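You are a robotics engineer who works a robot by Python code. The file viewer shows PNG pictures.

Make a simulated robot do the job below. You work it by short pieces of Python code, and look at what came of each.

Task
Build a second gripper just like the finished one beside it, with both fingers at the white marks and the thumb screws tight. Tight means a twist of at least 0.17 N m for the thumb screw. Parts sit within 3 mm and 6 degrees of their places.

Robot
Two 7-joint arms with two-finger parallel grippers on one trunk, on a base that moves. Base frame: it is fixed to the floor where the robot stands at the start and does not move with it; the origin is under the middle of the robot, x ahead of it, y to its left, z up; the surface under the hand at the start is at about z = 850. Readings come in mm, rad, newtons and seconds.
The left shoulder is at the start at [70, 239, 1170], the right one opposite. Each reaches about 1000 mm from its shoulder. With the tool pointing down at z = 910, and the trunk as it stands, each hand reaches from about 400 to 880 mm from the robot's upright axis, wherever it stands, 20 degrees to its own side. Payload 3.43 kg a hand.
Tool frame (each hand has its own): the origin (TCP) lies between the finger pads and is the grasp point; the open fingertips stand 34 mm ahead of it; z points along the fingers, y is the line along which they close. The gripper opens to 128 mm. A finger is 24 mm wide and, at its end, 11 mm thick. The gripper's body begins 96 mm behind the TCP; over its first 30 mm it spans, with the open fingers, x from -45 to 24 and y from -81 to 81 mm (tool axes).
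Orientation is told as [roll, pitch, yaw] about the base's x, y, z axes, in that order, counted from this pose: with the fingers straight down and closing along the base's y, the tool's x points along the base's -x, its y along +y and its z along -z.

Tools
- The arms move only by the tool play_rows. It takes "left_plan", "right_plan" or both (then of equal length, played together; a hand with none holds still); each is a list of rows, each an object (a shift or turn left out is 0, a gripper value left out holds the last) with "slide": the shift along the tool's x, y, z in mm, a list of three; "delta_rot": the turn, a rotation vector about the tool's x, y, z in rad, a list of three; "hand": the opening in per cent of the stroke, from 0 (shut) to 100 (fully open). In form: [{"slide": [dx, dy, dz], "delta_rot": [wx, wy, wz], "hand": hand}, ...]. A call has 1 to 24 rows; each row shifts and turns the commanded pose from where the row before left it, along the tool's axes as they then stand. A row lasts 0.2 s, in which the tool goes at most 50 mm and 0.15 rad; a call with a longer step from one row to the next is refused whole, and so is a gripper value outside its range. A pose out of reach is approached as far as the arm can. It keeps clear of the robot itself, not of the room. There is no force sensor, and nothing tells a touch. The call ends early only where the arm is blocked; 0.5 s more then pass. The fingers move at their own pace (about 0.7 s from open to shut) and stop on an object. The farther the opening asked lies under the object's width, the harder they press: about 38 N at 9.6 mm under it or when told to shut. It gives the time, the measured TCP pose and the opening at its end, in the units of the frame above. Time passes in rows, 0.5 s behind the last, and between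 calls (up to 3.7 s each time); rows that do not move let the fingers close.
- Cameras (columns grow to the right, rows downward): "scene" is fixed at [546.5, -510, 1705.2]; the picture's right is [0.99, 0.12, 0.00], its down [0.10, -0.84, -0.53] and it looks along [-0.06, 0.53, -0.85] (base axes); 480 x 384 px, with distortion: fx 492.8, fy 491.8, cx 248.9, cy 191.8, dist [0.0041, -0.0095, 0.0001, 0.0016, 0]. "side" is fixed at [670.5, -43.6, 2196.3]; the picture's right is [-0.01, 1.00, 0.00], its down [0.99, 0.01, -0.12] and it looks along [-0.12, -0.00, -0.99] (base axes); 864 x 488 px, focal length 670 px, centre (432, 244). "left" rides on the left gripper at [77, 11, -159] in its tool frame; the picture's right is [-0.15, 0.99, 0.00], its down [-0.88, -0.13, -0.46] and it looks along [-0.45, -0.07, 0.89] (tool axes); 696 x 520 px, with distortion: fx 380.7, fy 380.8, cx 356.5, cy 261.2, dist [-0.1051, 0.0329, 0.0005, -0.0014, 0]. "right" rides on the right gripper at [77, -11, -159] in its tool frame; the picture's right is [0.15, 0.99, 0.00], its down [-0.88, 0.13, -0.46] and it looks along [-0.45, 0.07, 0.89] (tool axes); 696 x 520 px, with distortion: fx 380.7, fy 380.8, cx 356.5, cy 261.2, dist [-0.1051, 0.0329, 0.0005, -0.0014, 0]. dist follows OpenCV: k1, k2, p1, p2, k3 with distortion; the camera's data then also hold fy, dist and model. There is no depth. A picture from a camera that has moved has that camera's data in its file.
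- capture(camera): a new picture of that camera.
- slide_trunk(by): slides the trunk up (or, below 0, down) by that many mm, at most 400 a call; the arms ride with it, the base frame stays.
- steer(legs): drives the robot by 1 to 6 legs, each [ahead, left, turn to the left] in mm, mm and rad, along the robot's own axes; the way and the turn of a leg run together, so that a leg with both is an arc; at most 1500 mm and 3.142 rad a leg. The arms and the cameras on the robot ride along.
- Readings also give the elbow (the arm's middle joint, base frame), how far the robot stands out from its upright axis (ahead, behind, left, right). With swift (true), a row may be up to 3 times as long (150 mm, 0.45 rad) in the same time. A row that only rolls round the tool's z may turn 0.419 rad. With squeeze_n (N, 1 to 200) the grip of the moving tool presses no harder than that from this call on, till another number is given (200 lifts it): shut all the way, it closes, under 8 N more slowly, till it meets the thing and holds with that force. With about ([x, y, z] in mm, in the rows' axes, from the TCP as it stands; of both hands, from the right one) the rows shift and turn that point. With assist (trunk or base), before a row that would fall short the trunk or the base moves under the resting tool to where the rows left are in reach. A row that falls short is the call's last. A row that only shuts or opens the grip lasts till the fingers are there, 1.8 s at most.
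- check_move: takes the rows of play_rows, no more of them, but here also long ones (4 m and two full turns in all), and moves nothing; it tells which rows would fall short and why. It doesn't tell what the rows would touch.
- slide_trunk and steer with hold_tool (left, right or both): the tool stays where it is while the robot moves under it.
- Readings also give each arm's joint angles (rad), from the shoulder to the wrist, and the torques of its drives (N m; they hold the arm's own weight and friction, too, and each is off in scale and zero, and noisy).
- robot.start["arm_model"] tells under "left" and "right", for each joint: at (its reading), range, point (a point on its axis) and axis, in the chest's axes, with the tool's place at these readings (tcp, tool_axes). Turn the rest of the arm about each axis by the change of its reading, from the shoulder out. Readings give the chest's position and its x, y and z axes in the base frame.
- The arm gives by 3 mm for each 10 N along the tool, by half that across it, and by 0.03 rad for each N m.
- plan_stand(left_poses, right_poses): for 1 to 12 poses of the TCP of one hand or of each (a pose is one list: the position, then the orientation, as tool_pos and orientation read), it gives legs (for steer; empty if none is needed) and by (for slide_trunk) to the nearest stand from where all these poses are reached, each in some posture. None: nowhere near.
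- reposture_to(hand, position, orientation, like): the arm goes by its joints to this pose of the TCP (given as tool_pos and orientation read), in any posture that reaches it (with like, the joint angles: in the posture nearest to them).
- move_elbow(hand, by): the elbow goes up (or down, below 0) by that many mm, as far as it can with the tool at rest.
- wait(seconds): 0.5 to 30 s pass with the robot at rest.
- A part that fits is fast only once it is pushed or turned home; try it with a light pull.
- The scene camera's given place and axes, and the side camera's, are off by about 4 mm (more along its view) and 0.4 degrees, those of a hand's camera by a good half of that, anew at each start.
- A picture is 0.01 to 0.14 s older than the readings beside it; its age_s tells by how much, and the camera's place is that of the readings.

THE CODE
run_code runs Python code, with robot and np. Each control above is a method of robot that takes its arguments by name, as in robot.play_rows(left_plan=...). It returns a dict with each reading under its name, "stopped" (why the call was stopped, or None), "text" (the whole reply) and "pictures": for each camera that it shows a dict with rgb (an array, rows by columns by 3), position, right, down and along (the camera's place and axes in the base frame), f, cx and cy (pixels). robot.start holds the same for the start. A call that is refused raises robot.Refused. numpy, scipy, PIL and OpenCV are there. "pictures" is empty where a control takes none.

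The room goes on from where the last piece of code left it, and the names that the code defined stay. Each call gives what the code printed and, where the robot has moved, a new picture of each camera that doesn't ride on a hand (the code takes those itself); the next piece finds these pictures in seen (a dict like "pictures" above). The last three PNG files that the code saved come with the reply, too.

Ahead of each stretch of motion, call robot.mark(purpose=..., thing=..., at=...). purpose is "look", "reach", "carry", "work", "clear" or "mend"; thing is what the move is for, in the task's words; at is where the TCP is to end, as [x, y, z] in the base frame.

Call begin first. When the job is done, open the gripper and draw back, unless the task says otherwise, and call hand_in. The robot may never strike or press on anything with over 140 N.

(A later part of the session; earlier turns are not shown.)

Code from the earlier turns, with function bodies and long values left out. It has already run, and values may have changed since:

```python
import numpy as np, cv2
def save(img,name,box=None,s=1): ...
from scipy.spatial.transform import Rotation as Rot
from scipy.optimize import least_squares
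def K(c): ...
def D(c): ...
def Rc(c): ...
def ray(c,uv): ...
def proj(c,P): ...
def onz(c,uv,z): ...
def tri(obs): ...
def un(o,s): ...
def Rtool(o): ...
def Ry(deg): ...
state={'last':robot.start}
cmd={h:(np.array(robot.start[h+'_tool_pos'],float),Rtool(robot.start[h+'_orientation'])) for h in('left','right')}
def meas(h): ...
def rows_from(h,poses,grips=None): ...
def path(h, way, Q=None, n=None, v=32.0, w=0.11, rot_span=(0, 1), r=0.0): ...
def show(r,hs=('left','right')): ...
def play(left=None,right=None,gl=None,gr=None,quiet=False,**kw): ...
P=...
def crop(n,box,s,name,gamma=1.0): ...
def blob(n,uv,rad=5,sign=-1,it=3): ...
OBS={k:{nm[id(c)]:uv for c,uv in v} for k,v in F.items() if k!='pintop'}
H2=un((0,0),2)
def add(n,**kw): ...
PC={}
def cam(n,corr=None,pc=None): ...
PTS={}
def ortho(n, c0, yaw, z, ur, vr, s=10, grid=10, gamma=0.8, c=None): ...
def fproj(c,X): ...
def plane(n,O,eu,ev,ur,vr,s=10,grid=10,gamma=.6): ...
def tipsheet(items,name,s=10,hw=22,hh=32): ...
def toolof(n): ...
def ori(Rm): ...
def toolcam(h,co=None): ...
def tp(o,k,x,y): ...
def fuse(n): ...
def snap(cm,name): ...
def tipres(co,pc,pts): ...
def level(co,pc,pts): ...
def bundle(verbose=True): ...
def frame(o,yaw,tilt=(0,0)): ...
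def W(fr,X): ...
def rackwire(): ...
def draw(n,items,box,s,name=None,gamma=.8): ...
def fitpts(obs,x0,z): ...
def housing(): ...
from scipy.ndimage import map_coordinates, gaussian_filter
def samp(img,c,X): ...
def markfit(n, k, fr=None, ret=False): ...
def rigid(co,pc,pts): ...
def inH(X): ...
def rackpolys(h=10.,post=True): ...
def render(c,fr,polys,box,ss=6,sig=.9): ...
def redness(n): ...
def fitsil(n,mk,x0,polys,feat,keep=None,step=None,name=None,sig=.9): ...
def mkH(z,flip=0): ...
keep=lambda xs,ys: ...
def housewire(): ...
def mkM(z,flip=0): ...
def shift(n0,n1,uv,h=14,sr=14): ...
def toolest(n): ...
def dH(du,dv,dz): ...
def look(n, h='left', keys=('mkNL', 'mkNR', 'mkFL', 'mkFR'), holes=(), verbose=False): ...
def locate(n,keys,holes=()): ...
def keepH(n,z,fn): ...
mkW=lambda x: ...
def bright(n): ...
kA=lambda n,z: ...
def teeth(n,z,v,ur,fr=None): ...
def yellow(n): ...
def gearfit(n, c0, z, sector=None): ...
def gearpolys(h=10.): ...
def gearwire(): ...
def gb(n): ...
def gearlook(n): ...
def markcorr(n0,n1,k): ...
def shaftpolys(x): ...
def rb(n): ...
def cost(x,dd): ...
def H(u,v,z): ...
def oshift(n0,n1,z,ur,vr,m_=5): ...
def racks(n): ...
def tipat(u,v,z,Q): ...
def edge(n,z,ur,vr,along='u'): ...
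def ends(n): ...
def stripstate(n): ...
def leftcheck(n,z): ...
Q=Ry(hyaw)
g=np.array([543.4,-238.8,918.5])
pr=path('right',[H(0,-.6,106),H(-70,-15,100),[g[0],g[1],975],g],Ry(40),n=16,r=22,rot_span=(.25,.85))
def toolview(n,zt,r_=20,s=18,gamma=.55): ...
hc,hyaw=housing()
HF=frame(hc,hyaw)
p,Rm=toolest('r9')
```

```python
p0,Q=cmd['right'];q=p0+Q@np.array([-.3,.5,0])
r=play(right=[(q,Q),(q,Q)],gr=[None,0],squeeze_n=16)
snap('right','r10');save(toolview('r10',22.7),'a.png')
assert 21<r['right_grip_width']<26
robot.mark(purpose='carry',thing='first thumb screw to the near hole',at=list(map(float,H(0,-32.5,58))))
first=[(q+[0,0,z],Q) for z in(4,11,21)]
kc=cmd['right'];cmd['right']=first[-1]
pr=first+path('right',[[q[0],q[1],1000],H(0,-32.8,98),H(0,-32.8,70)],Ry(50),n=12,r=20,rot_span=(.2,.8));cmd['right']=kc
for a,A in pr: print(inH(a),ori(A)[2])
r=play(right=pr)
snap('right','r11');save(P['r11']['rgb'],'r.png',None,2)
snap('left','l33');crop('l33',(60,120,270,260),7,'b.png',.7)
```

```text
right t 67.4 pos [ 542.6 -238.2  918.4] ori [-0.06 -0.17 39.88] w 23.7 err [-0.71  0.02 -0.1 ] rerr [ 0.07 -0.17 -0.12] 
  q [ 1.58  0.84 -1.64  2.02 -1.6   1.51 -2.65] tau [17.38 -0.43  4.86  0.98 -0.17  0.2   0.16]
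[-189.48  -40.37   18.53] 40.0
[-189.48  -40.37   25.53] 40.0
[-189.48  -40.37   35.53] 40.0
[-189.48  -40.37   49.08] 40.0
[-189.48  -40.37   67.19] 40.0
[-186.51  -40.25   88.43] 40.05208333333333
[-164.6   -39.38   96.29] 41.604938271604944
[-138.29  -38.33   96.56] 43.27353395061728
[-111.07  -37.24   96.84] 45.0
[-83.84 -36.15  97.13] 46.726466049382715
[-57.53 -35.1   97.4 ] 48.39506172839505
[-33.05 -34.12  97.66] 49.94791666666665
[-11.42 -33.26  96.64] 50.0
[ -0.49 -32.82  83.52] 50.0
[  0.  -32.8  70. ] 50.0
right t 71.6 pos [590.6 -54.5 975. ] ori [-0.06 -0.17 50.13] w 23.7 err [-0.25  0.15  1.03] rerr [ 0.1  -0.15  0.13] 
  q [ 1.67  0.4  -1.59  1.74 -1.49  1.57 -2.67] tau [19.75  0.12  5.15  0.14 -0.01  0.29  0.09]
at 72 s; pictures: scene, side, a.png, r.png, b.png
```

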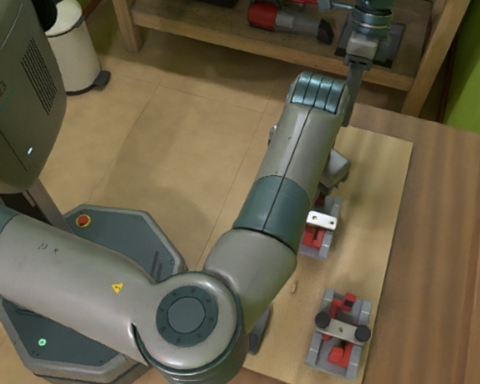

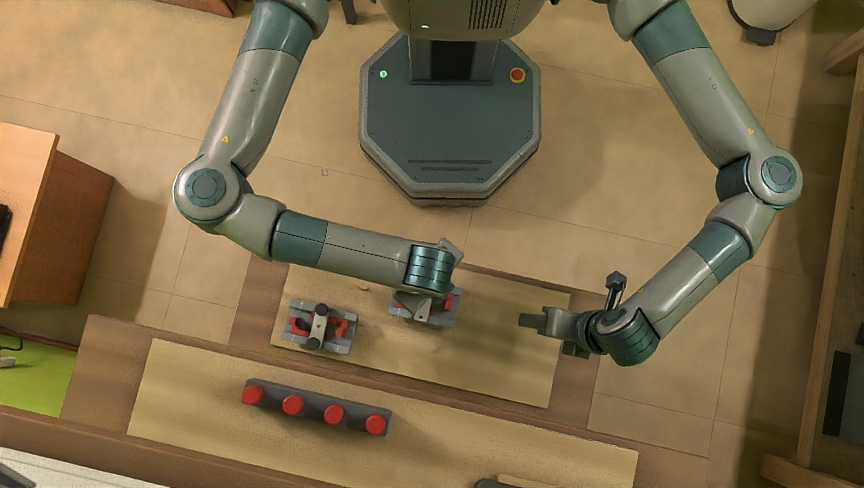

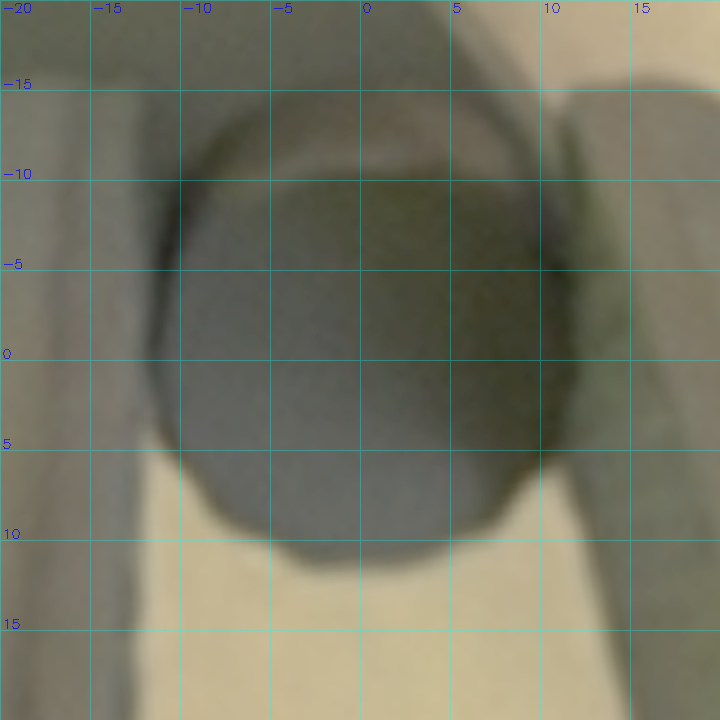

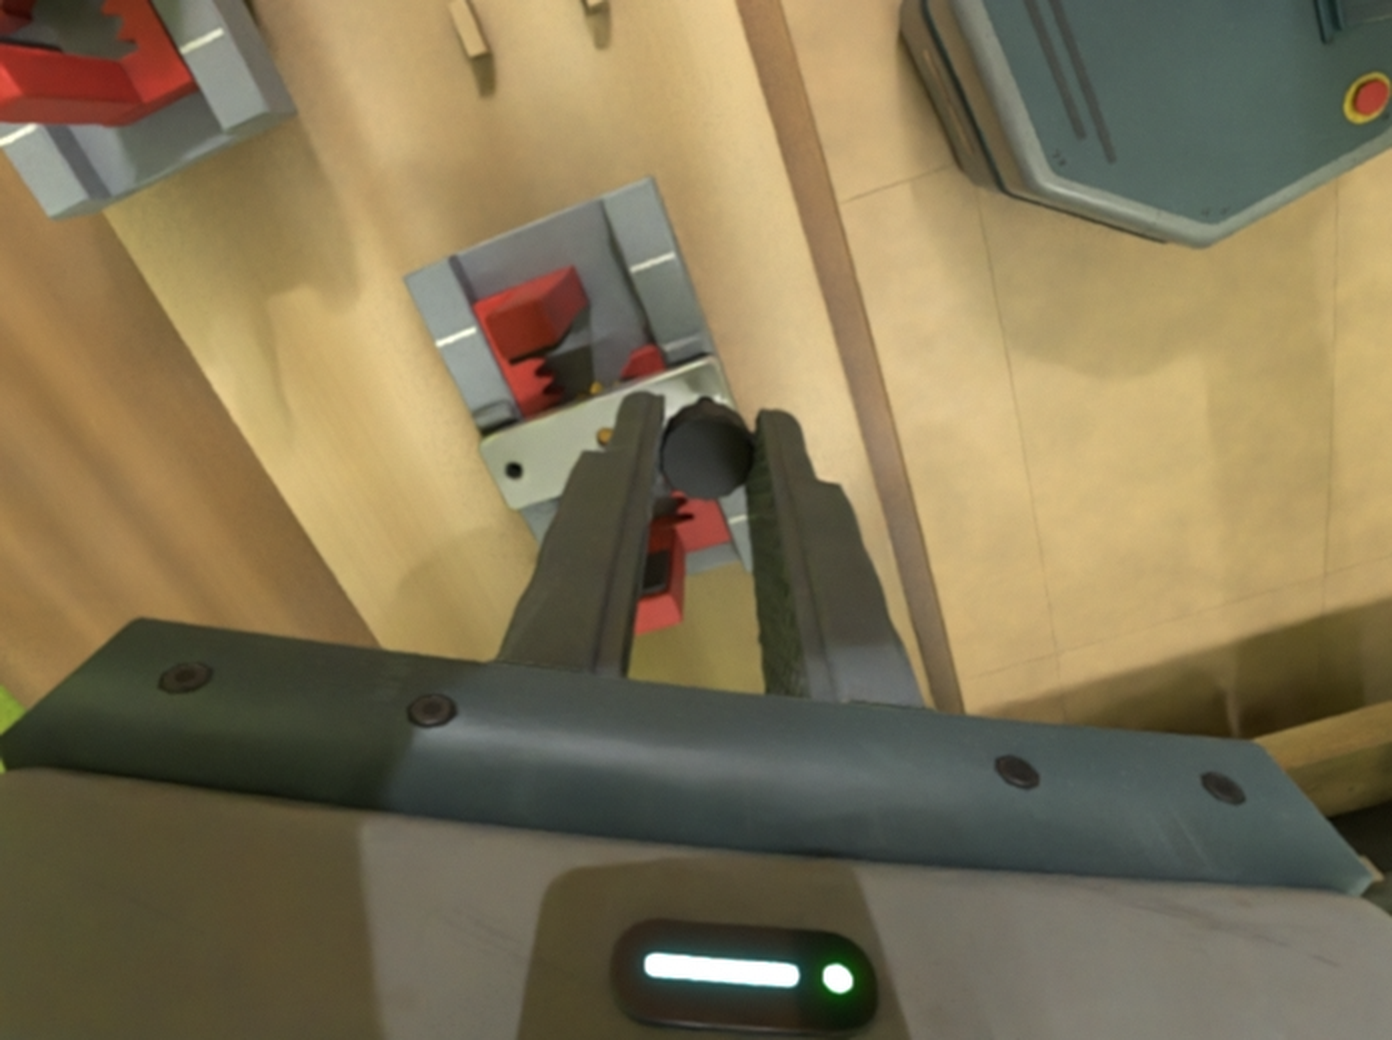

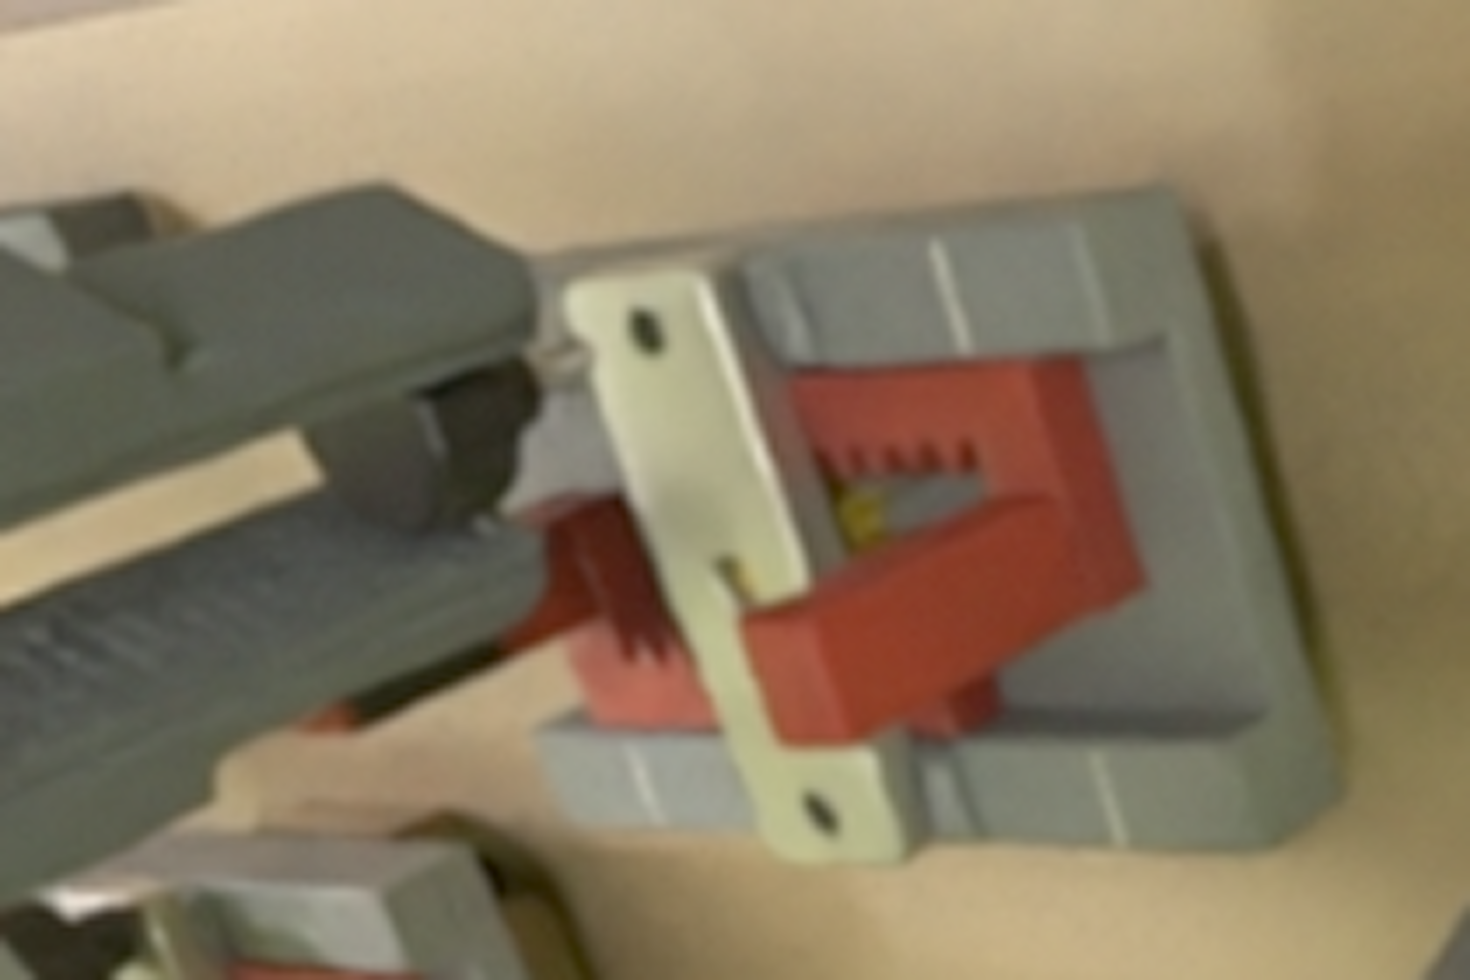

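```python
locate('r11',('mkNL','mkFL'),())
ZS=7.6
def striphole(n,v,rad=9): return inH(onz(cam(n),blob(n,fproj(cam(n),H(0,v,ZS))[0],rad),hc[2]+ZS))
print('far hole from right',striphole('r11',32))
locate('l33',('mkNR','mkFR','mkFL'),())
print('holes from left',striphole('l33',-33,4.5),striphole('l33',32,4.5))
def screwwire(L=13):
    c=lambda r_,z:[(r_*np.cos(a),r_*np.sin(a),z) for a in np.linspace(0,2*np.pi,29)]
    return [c(12,0),c(12,-11),c(2.5,-18-L),[(0,0,0),(0,0,-18-L)]]
def screwframe(n,off=(0,0,22.7)):
    p,Rm=toolest(n);return p+Rm@np.array(off),Rm@np.diag([1,-1,-1.])
fr=screwframe('r11');print('tip',inH(W(fr,(0,0,-31))))
circ=lambda v,r_,z:[[(r_*np.cos(a),v+r_*np.sin(a),z) for a in np.linspace(0,2*np.pi,29)]]
draw('l33',[(fr,screwwire(),(0,255,255)),(HF,circ(-33.2,2.9,ZS),(255,255,0))],(100,145,170,205),18,'b.png',.7)
draw('r11',[(fr,screwwire(),(0,255,255)),(HF,circ(-33.2,2.9,ZS),(255,255,0))],(320,185,390,260),14,'a.png',.6)
save(np.hstack([toolview('r10',22.7),toolview('r11',22.7)]),'c.png')
```

```text
r11 pc [ 0.11 -0.23 -0.15 -0.02  0.   -0.03] res [ 0.07  0.06 -0.06 -0.08] tool [590.32 -54.02 975.31] inH [  0.5  -33.45  71.34] [-0.08 -0.1  50.07]
far hole from right [-0.   31.69  7.6 ]
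l33 pc [ 0.78 -0.23  0.38 -0.02 -0.11 -0.01] res [ 0.09  0.11  0.09 -0.21 -0.07  0.07] tool [664.71 151.01 993.7 ] inH [216.64  -4.19  89.73] [-22.01  -0.12 -11.81]
holes from left [  0.22 -33.05   7.6 ] [ 0.06 32.    7.6 ]
tip [  0.55 -33.34  17.64]
at 72 s; pictures: b.png, a.png, c.png
```

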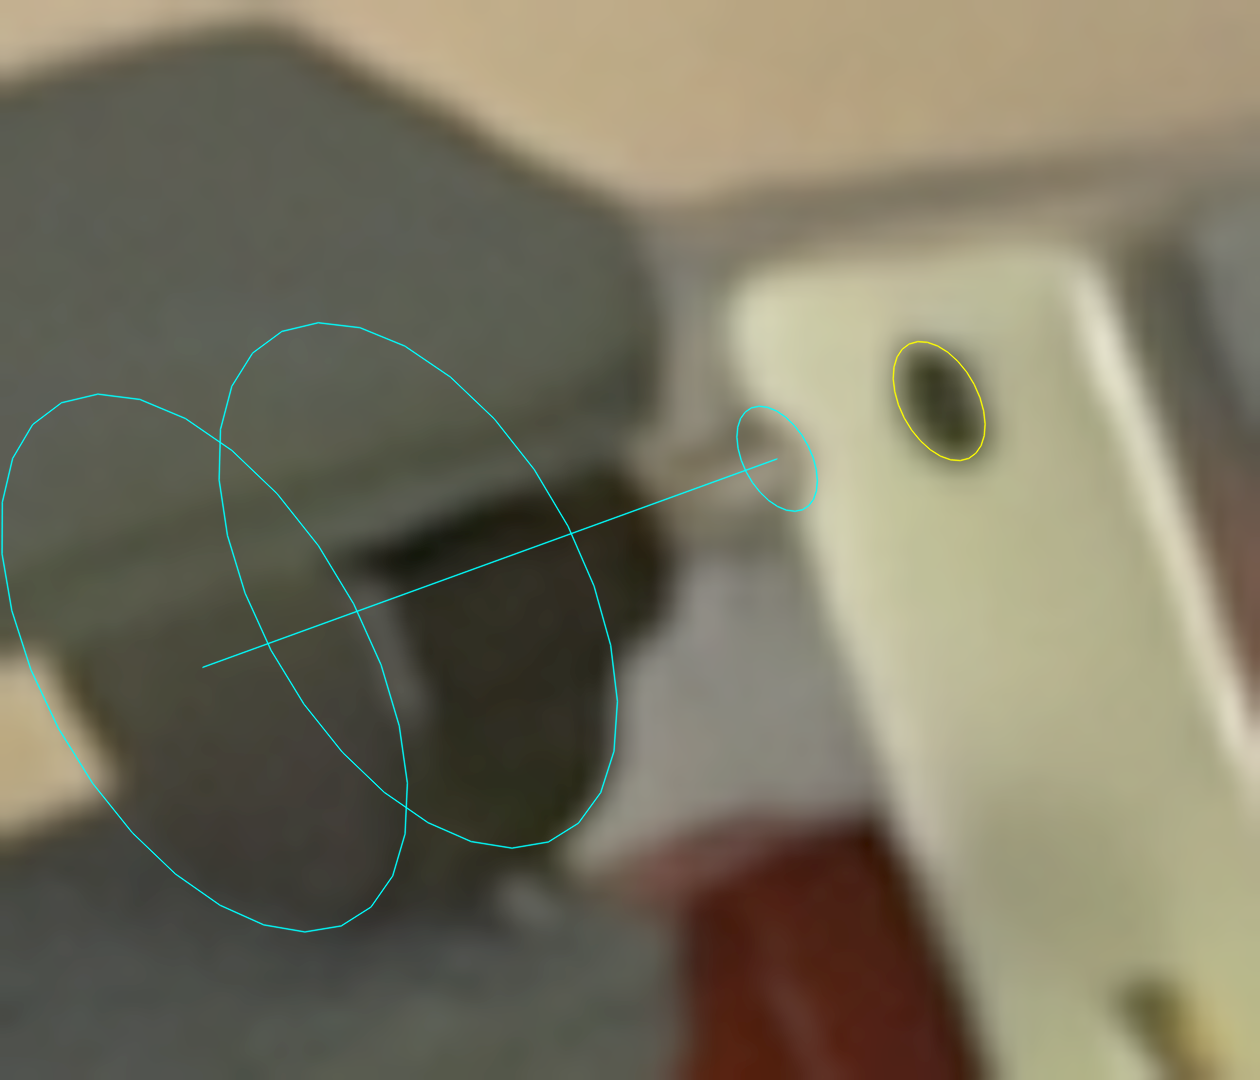

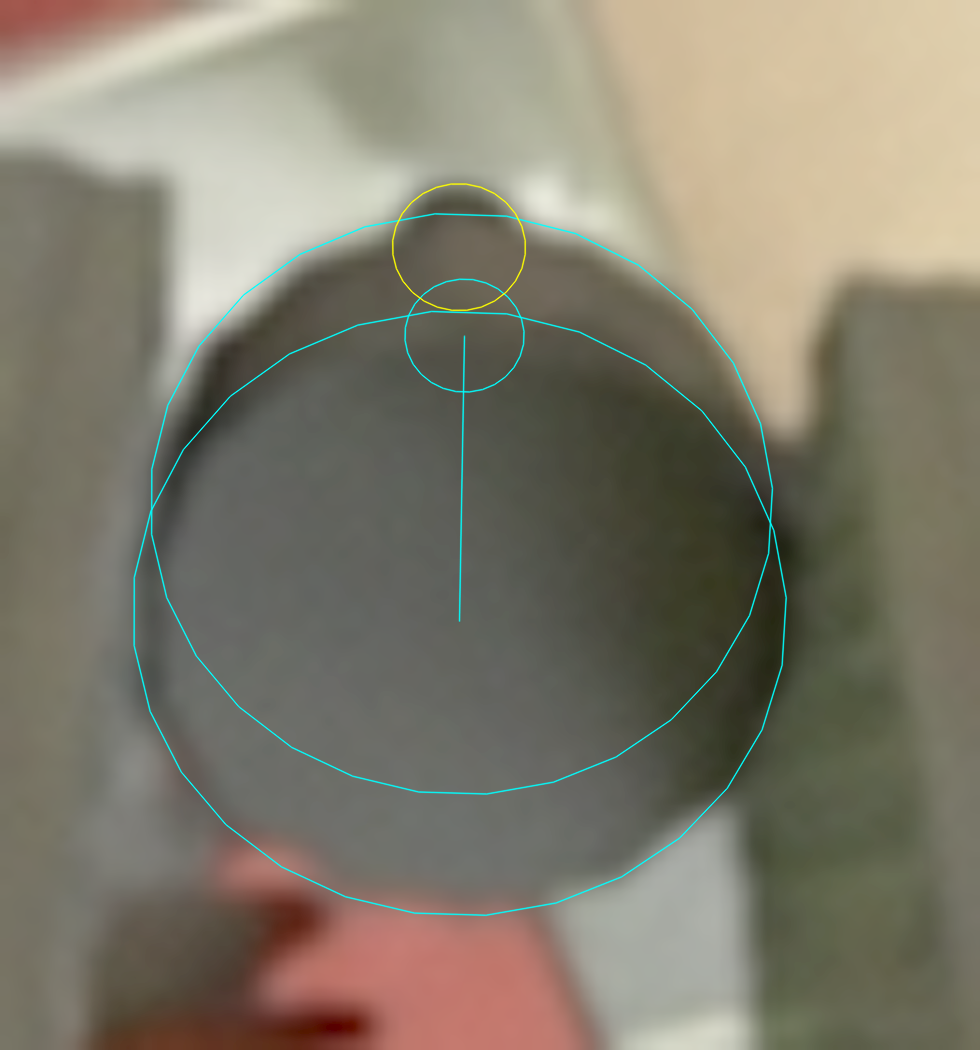

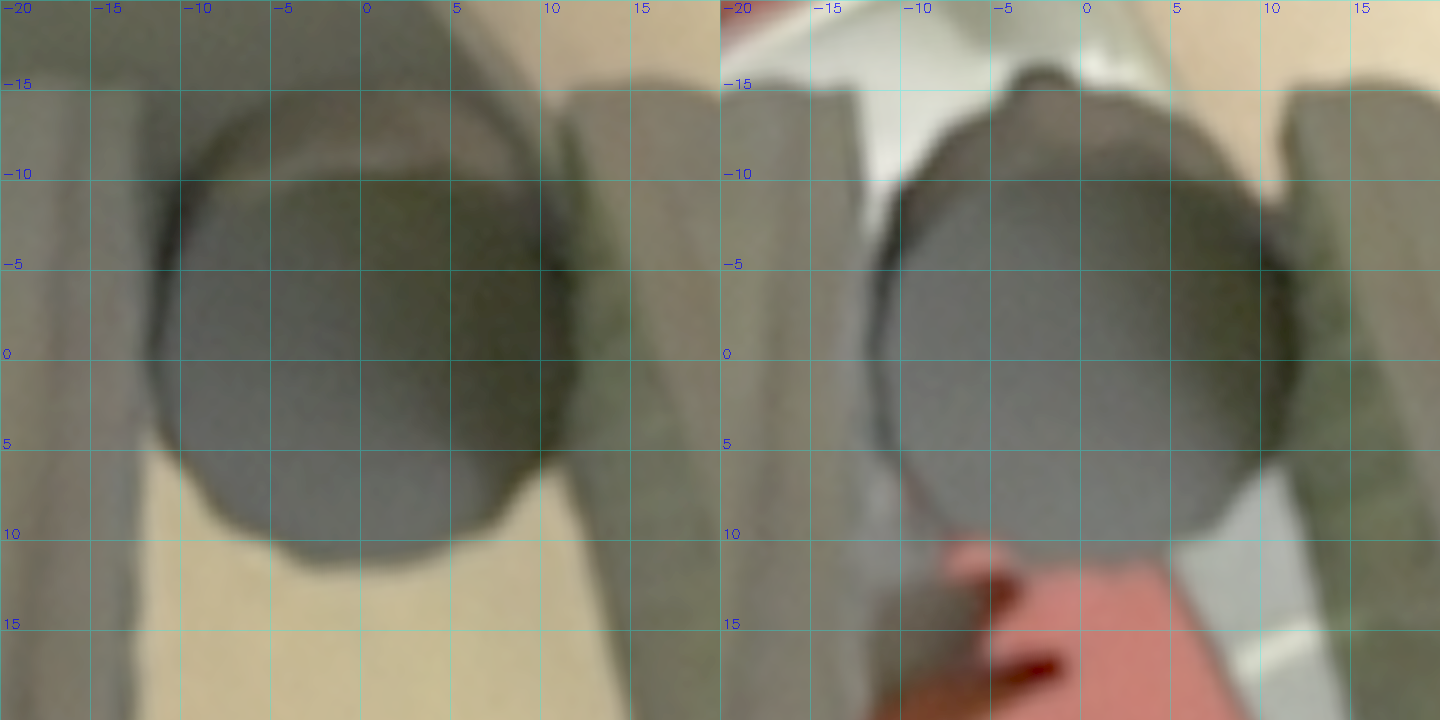

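```python
Q=Ry(50)
r=play(right=[(H(-.1,-32.5,z),Q) for z in(67.5,64.5,62.5)])
def screwlook(n,nl,v0,keys=('mkNL','mkFL'),zt=22.7,lbox=(100,140,180,205)):
    look(n,'right',keys=keys);fr=screwframe(n,(0,0,zt));print('tip',inH(W(fr,(0,0,-31))),'knob top',inH(fr[0]),'cmd',inH(cmd['right'][0]))
    snap('left',nl);PC[nl]=PC['l33'].copy();P[nl].update({k:P['l33'][k] for k in('position','right','down','along')})
    a=draw(nl,[(fr,screwwire(),(0,255,255)),(HF,circ(v0,2.9,ZS),(255,255,0))],lbox,9,None,.7);b=draw(nl,[],lbox,9,None,.7);save(np.hstack([a,b]),'b.png')
    save(toolview(n,zt),'a.png')
screwlook('r12','l34',-33.15)
```

```text
right t 72.7 pos [589.7 -53.4 968.5] ori [-0.17 -0.06 50.13] w 23.7 err [-1.42  1.41  2.03] rerr [-0.07 -0.17  0.13] 
  q [ 1.65  0.4  -1.6   1.74 -1.5   1.56 -2.67] tau [20.28  0.55  4.6   0.4  -0.1   0.23  0.15]
r12 pc [-0.8  -0.24 -0.37 -0.03  0.09 -0.  ] res [ 0.03  0.05 -0.12 -0.08] tool [590.66 -54.39 967.9 ] inH [  0.21 -33.05  63.93] [-0.27 -0.1  50.04]
tip [  0.18 -32.78  10.23] knob top [  0.2  -32.93  41.23] cmd [ -0.1 -32.5  62.5]
at 73 s; pictures: scene, side, b.png, a.png
```

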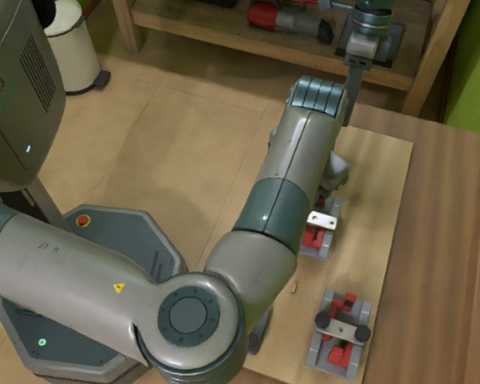

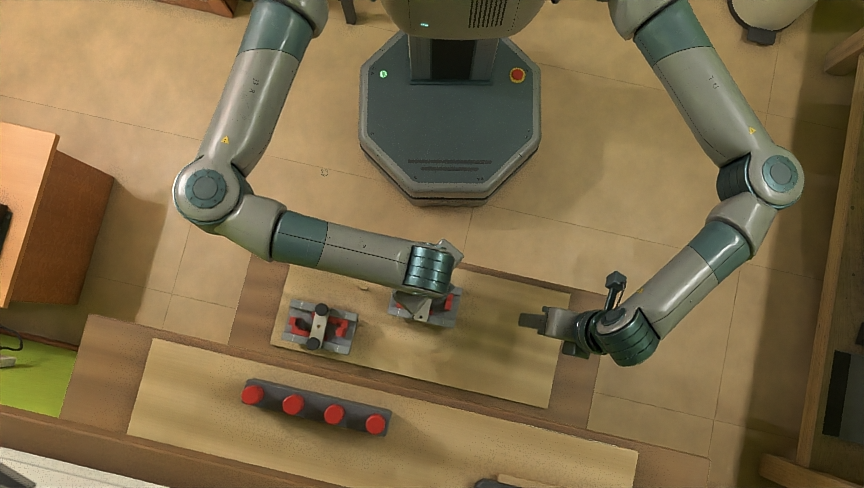

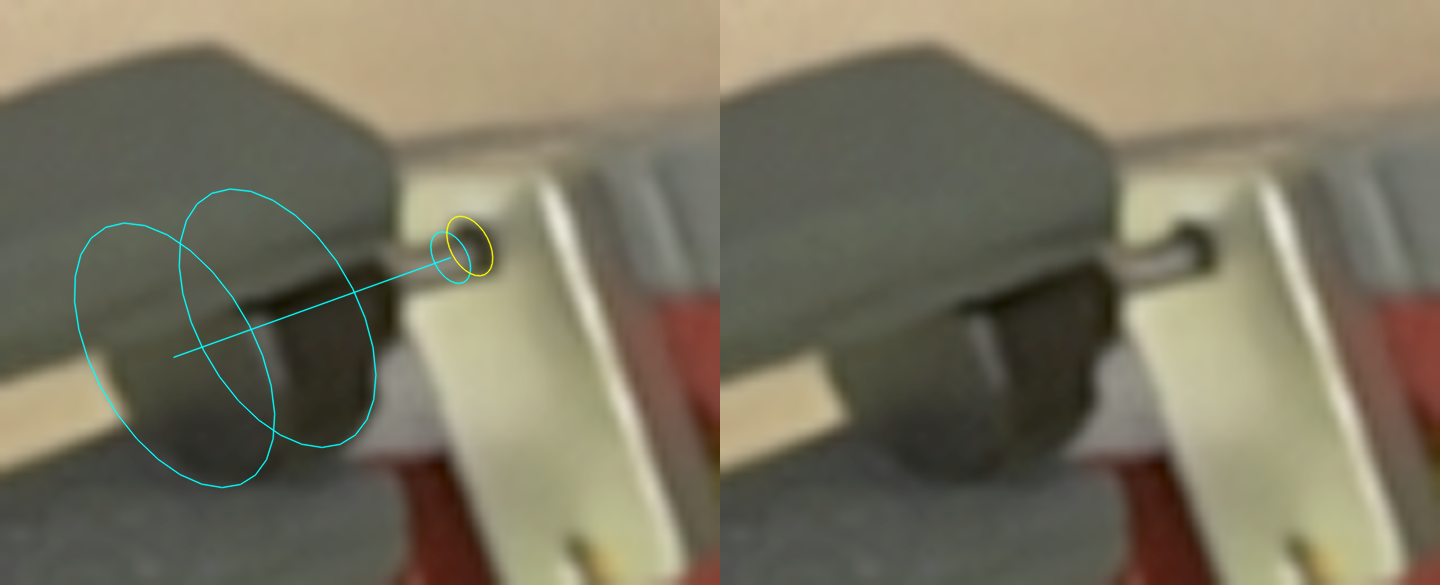

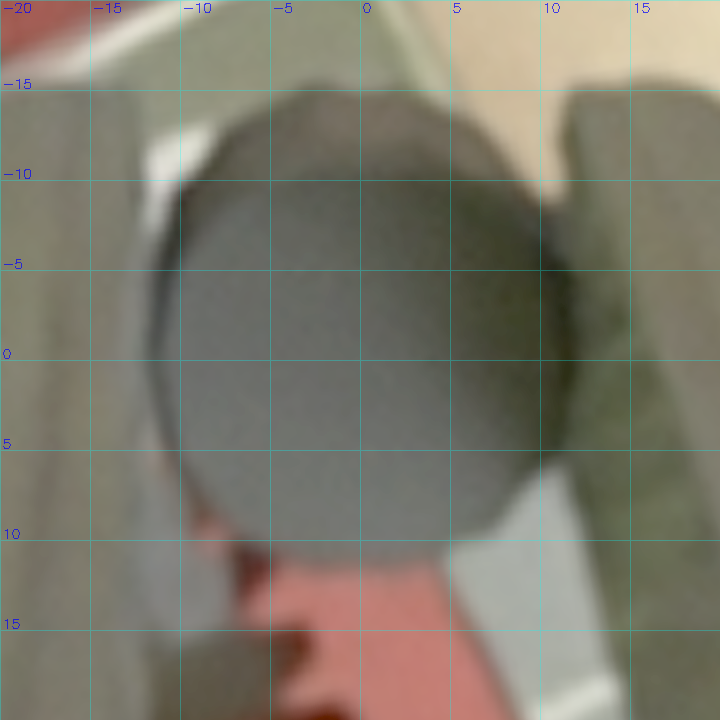

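```python
r=play(right=[(H(-.2,-32.7,z),Q) for z in(60.5,58.5,56.5,54.5,52.5,51)])
screwlook('r13','l35',-33.15)
```

```text
right t 74.1 pos [589.2 -54.8 957.5] ori [-0.17 -0.17 50.13] w 23.7 err [-1.71  0.07  2.53] rerr [ 0.02 -0.24  0.13] 
  q [ 1.64  0.4  -1.61  1.75 -1.52  1.54 -2.67] tau [18.48 -0.6   3.85  0.19  0.1   0.16  0.11]
r13 pc [-1.39  0.37  0.22  0.03  0.1   0.04] res [-0.2   0.04  0.08 -0.01] tool [590.73 -54.96 957.54] inH [ -0.33 -32.85  53.57] [-0.26 -0.24 50.09]
tip [ -0.24 -32.53  -0.13] knob top [ -0.29 -32.72  30.87] cmd [ -0.2 -32.7  51. ]
at 74 s; pictures: scene, side, b.png, a.png
```

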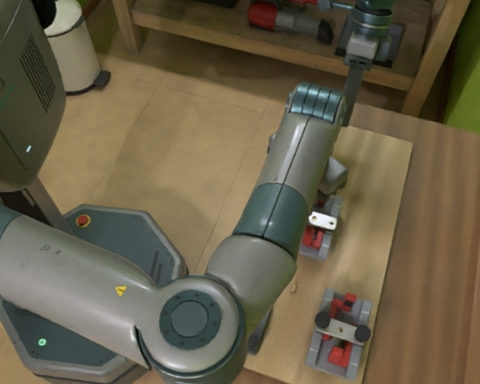

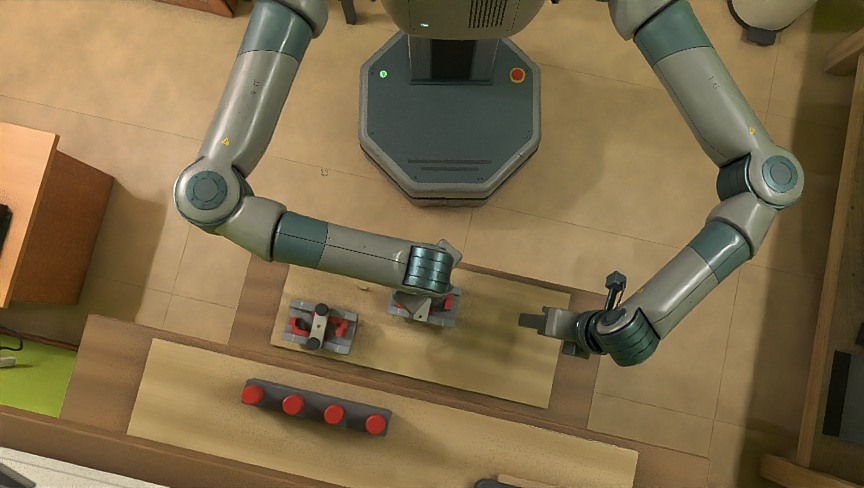

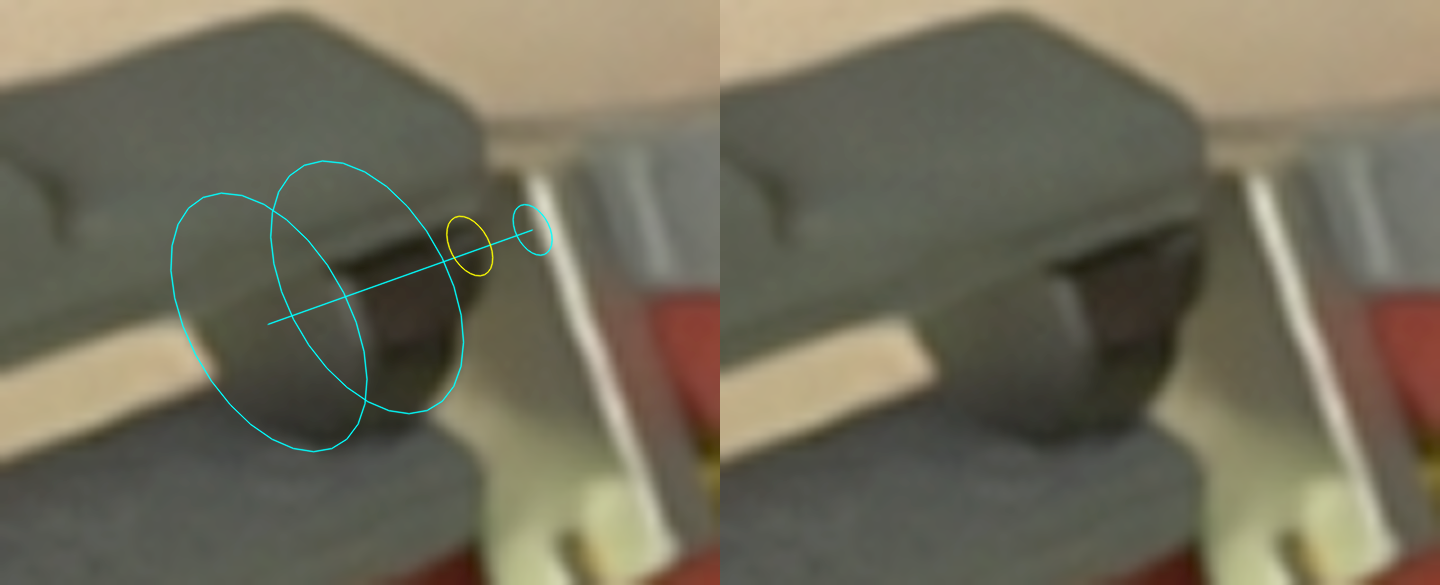

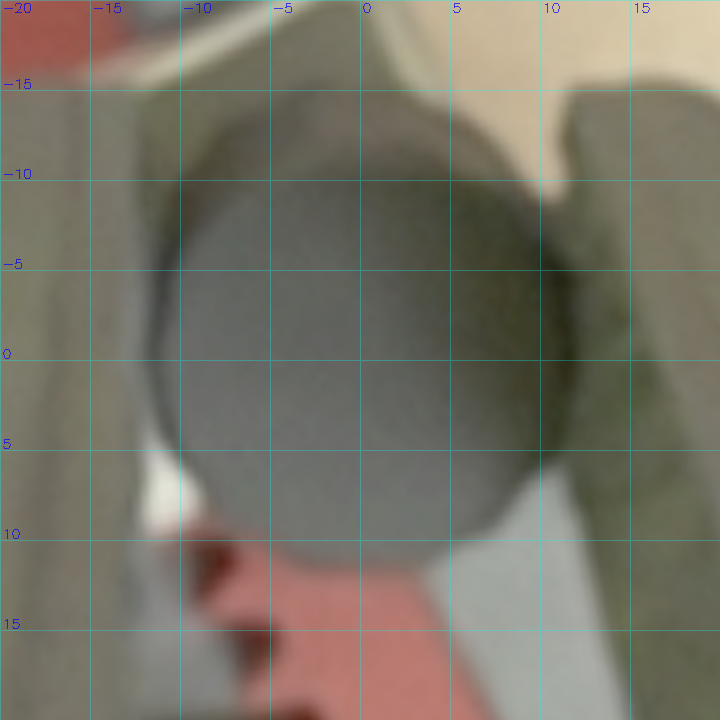

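```python
robot.mark(purpose='work',thing='first thumb screw, turned in',at=list(map(float,H(0,-32.5,49))))
def rolls(total,vmax=.36,p=None,Q=None):
    p=cmd['right'][0] if p is None else p;Q=cmd['right'][1] if Q is None else Q
    n=int(np.ceil(abs(total)/vmax))+1;w=np.ones(n);w[0]=w[-1]=.5
    if n<=2: w=np.ones(n)
    a=np.cumsum(w/w.sum()*total)
    return [(p.copy(),Q@Rot.from_rotvec([0,0,x]).as_matrix()) for x in a]
_rf=rows_from
def rows_from(h,poses,grips=None):
    rows=_rf(h,poses,grips)
    for r_ in rows:
        r_['slide']=[0. if abs(x)<1e-6 else x for x in r_['slide']];r_['delta_rot']=[0. if abs(x)<1e-9 else x for x in r_['delta_rot']]
    return rows
Q=cmd['right'][1];q=H(-.1,-32.5,50.3)
pr=[(q,Q)]+rolls(5.45,.33,q,Q)
print(len(pr),robot.check_move(right_plan=rows_from('right',pr))['text'])
r=play(right=pr)
snap('right','r14');save(P['r14']['rgb'],'r.png',None,1.5);print(inH(P['r14']['tool'][0]))
save(toolview('r14',22.7),'a.png')
```

```text
19 every row is in reach
right t 78.5 pos [589.3 -55.1 956.6] ori [ 0.   -0.23 97.8 ] w 23.7 err [-1.82 -0.29  2.33] rerr [0.23 0.03 0.07] 
  q [ 1.77  0.39 -1.78  1.74 -1.41  1.4   2.76] tau [19.33  0.22  2.84 -1.08 -1.13  0.18  0.09]
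[  0.26 -33.6   52.53]
at 79 s; pictures: scene, side, r.png, a.png
```

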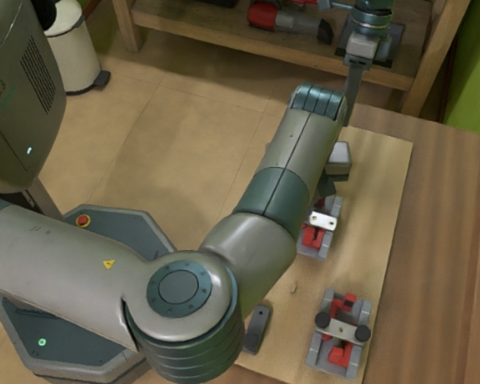

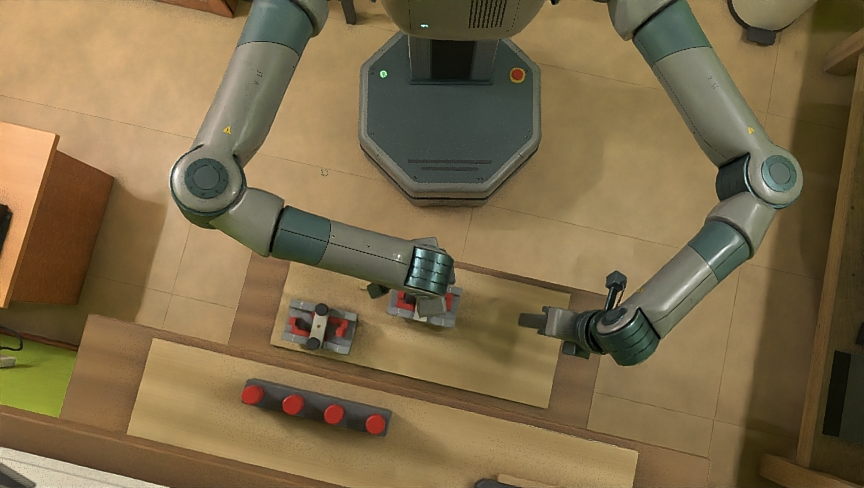

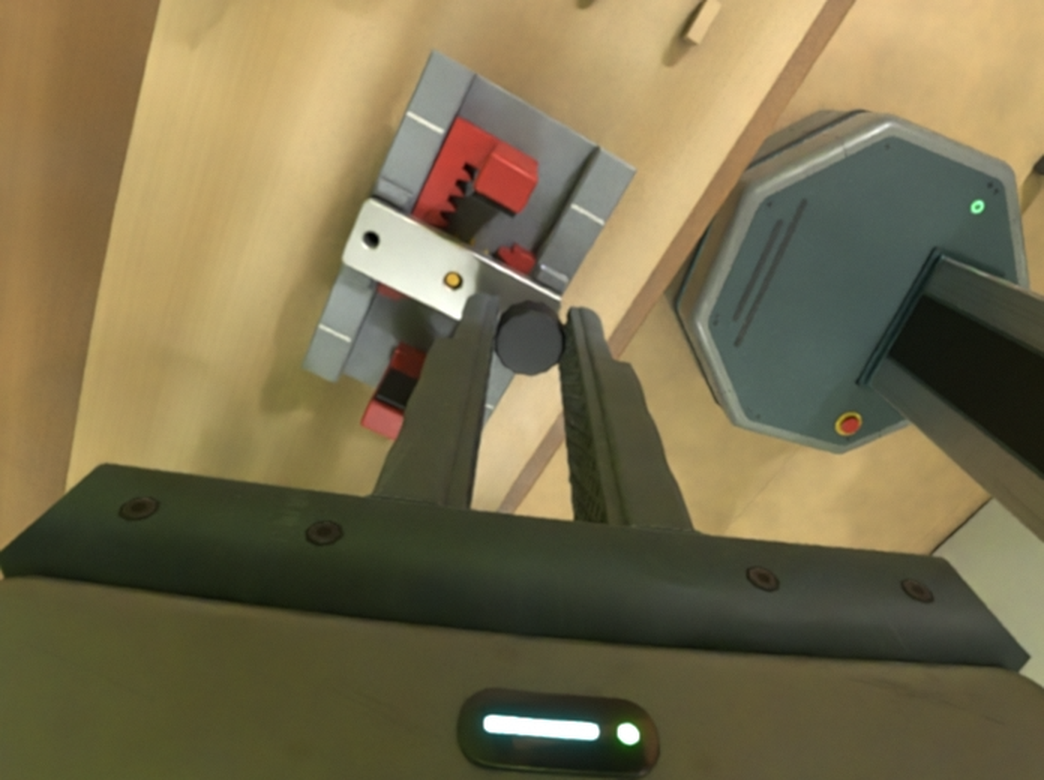

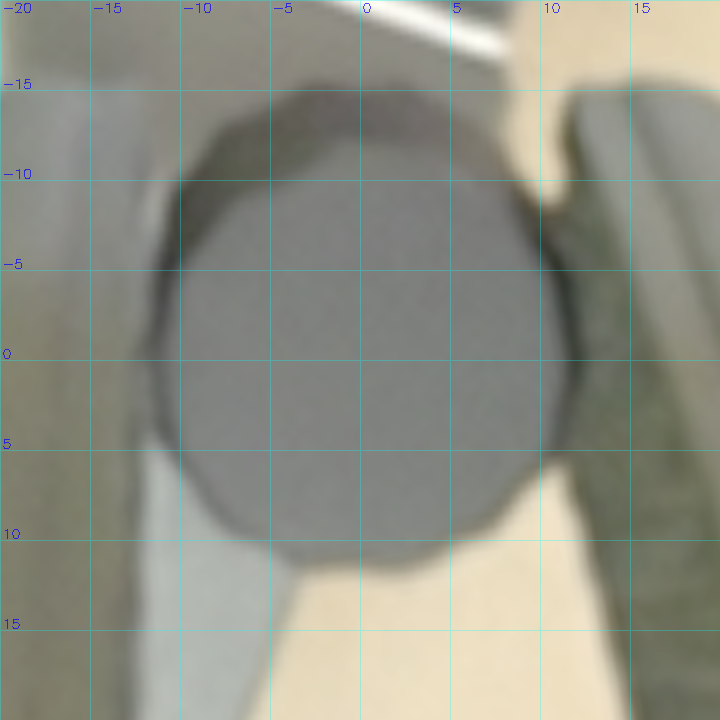

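```python
locate('r14',('mkNL','mkFL','mkFR'),());print(striphole('r14',32))
def knob(n,v0,z0):
    # knob outline (far half against the background) fitted as a 14-gon on the hole's axis: height and turn
    c=cam(n);p,Rm=toolest(n);im=P[n]['rgb'].astype(float);im=gaussian_filter(im,(.6,.6,0))
    th=np.radians(np.arange(-66,67,2.));rs=np.arange(9,15,.05);T,Rr=np.meshgrid(th,rs)
    ex,ey=-Rm[:,0].copy(),Rm[:,1].copy();ex[2]=ey[2]=0
    o=H(0,v0,z0);X=o+(Rr*np.cos(T))[...,None]*ex+(Rr*np.sin(T))[...,None]*ey
    I=np.stack([samp(im[...,k],c,X) for k in range(3)],-1);g=gaussian_filter(np.linalg.norm(np.gradient(I,axis=0),axis=-1),(3,0))
    rr=rs[g.argmax(0)];wt=np.minimum(g.max(0),np.median(g.max(0)));wt/=wt.max()
    def f(x): 
        ph=(th-x[2]+np.pi/14)%(2*np.pi/14)-np.pi/14
        return (x[0]*np.cos(th)+x[1]*np.sin(th)+11.95*np.cos(np.pi/14)/np.cos(ph)-rr)*wt
    s=min((least_squares(f,[0,0,a],loss='soft_l1',f_scale=.1) for a in np.radians([-9,-3,3,9])),key=lambda s:s.cost)
    hgt=(c['position'][2]-o[2]);dd=(o-c['position'])@ex
    print(n,'knob top %.2f side %.2f flat angle %.1f rms %.2f'%(z0+s.x[0]*hgt/dd,s.x[1],(np.degrees(s.x[2])+12.857)%25.714-12.857,np.std(s.fun)));return z0+s.x[0]*hgt/dd
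knob('r13',-32.6,30.9);knob('r14',-32.6,30)
def back(u,v,z,total=5.45,n_open=31):
    p,Q=cmd['right'];q=H(u,v,z)
    pr=[(p,Q),(q,Q)]+rolls(-total,.41,q,Q);pr.append(pr[-1])
    return play(right=pr,gr=[n_open]+[None]*(len(pr)-2)+[0],squeeze_n=SQ)
SQ=16
r=back(0,-32.2,50.3)
look('r15','right',keys=('mkNL','mkFL'));knob('r15',-32.6,30)
save(np.hstack([toolview('r14',22.7),toolview('r15',22.7)]),'a.png')
```

```text
r14 pc [-1.06 -0.58 -0.61 -0.06 -0.    0.25] res [-0.05 -0.33 -0.33 -0.07  0.34  0.38] tool [591.44 -54.85 956.7 ] inH [ -0.07 -32.19  52.73] [-0.07 -0.09 98.03]
[-0.57 32.18  7.6 ]
r13 knob top 31.00 side -0.15 flat angle -1.0 rms 0.83
r14 knob top 30.33 side -0.46 flat angle -3.7 rms 0.50
right t 83.3 pos [590.3 -54.6 955.3] ori [ 0.    0.   50.13] w 23.7 err [-1.14  0.18  1.03] rerr [0.   0.   0.13] 
  q [ 1.64  0.4  -1.6   1.74 -1.51  1.55 -2.68] tau [19.97 -0.31  4.27  0.08 -0.3   0.07  0.2 ]
r15 pc [-0.09 -0.34 -0.52 -0.04  0.02  0.01] res [ 0.09 -0.12 -0.11  0.09] tool [590.85 -55.18 955.55] inH [ -0.52 -32.69  51.58] [-0.06  0.05 50.19]
r15 knob top 30.19 side -0.23 flat angle -3.4 rms 0.27
at 83 s; pictures: scene, side, a.png
```

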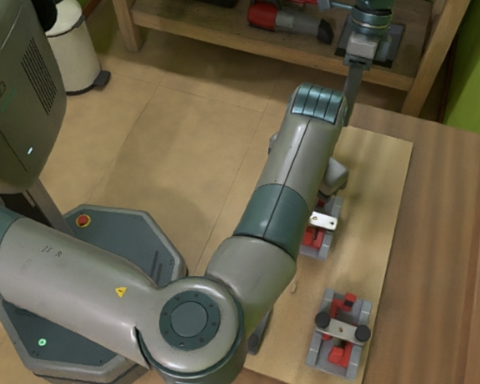

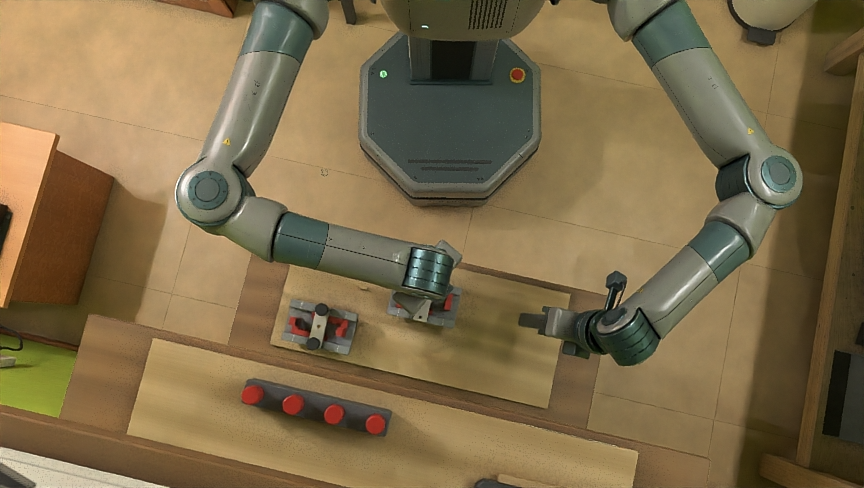

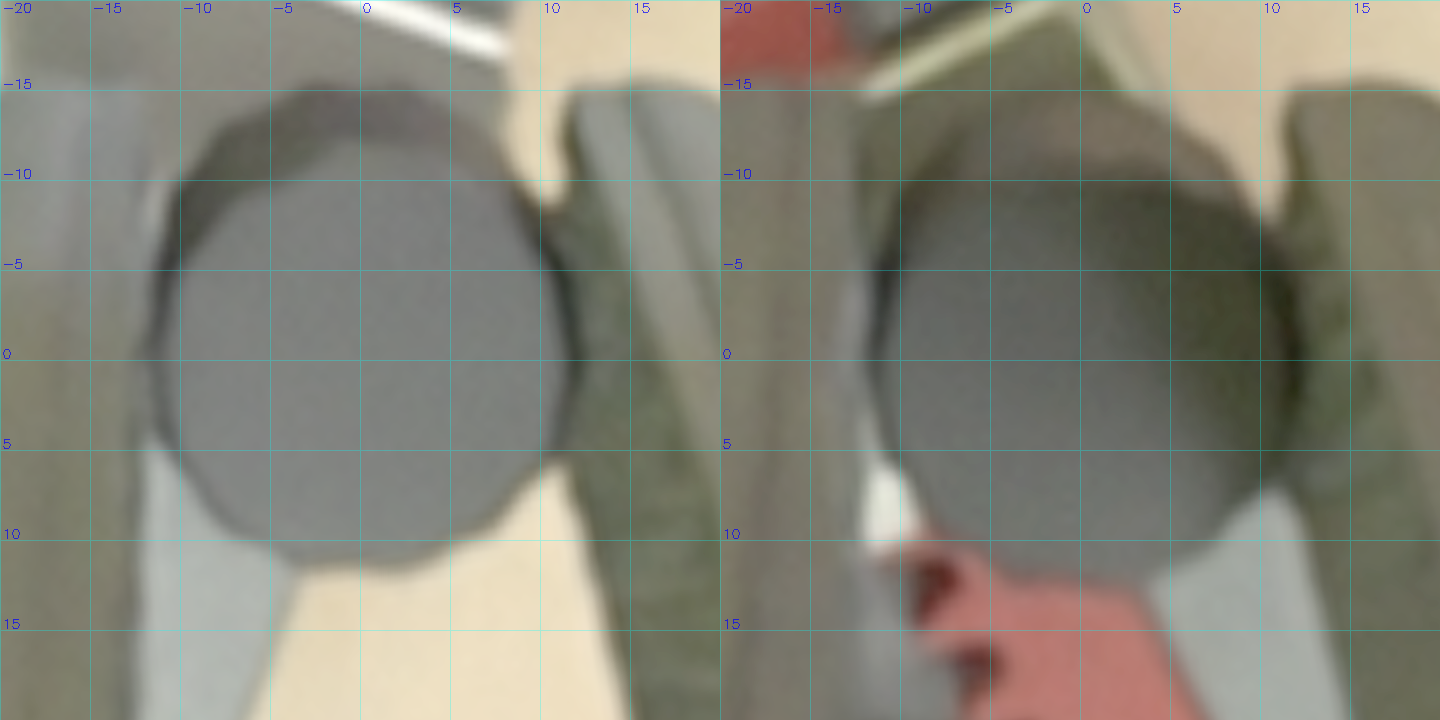

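```python
import io,contextlib
cnt=[15]
def quiet(f,*a,**k):
    with contextlib.redirect_stdout(io.StringIO()): return f(*a,**k)
def check(v0,z0,keys):
    cnt[0]+=1;n='r%d'%cnt[0];snap('right',n);quiet(locate,n,keys,())
    for k in OBS: OBS[k].pop(n,None)
    r=state['last'];z=knob(n,v0,z0);print('   t',r['clock'],'tcp',inH(toolest(n)[0]),'cmd',inH(cmd['right'][0]),'w',r['right_grip_width'],'j7',r['right_joint angles'][6],'tau',np.array(r['right_joint torques']),r['stopped']);return z,n
def fwd(u,v,z,total=5.45,vmax=.41):
    Q=cmd['right'][1];q=H(u,v,z)
    return play(right=[(q,Q)]+rolls(total,vmax,q,Q),quiet=True)
K3_=('mkNL','mkFL','mkFR');K2_=('mkNL','mkFL')
fwd(0,-32.2,49.6);z,n=check(-32.6,29.5,K3_)
quiet(back,0,-32.2,49.8);z,n=check(-32.6,29.5,K2_)
fwd(0,-32.2,49.0);z,n=check(-32.6,28.8,K3_)
save(toolview(n,22),'a.png')
```

```text
r16 knob top 29.78 side -0.39 flat angle -4.3 rms 0.47
   t 87.0 tcp [ -0.43 -32.35  51.  ] cmd [ -0.  -32.2  49.6] w 23.7 j7 2.768 tau [19.9   1.18  3.7  -0.7  -0.48  0.88  0.11] None
r17 knob top 30.50 side -0.33 flat angle -9.4 rms 0.30
   t 91.8 tcp [ -0.87 -32.71  51.14] cmd [ -0.  -32.2  49.8] w 23.8 j7 -2.674 tau [20.22  0.67  4.9   0.51 -0.4   0.57  0.13] None
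r18 knob top 28.68 side -0.23 flat angle -9.5 rms 0.28
   t 95.6 tcp [ -0.78 -32.23  50.07] cmd [ -0.  -32.2  49. ] w 23.8 j7 2.768 tau [20.62  0.52  4.21 -0.63 -0.23  0.77  0.12] None
at 96 s; pictures: scene, side, a.png
```

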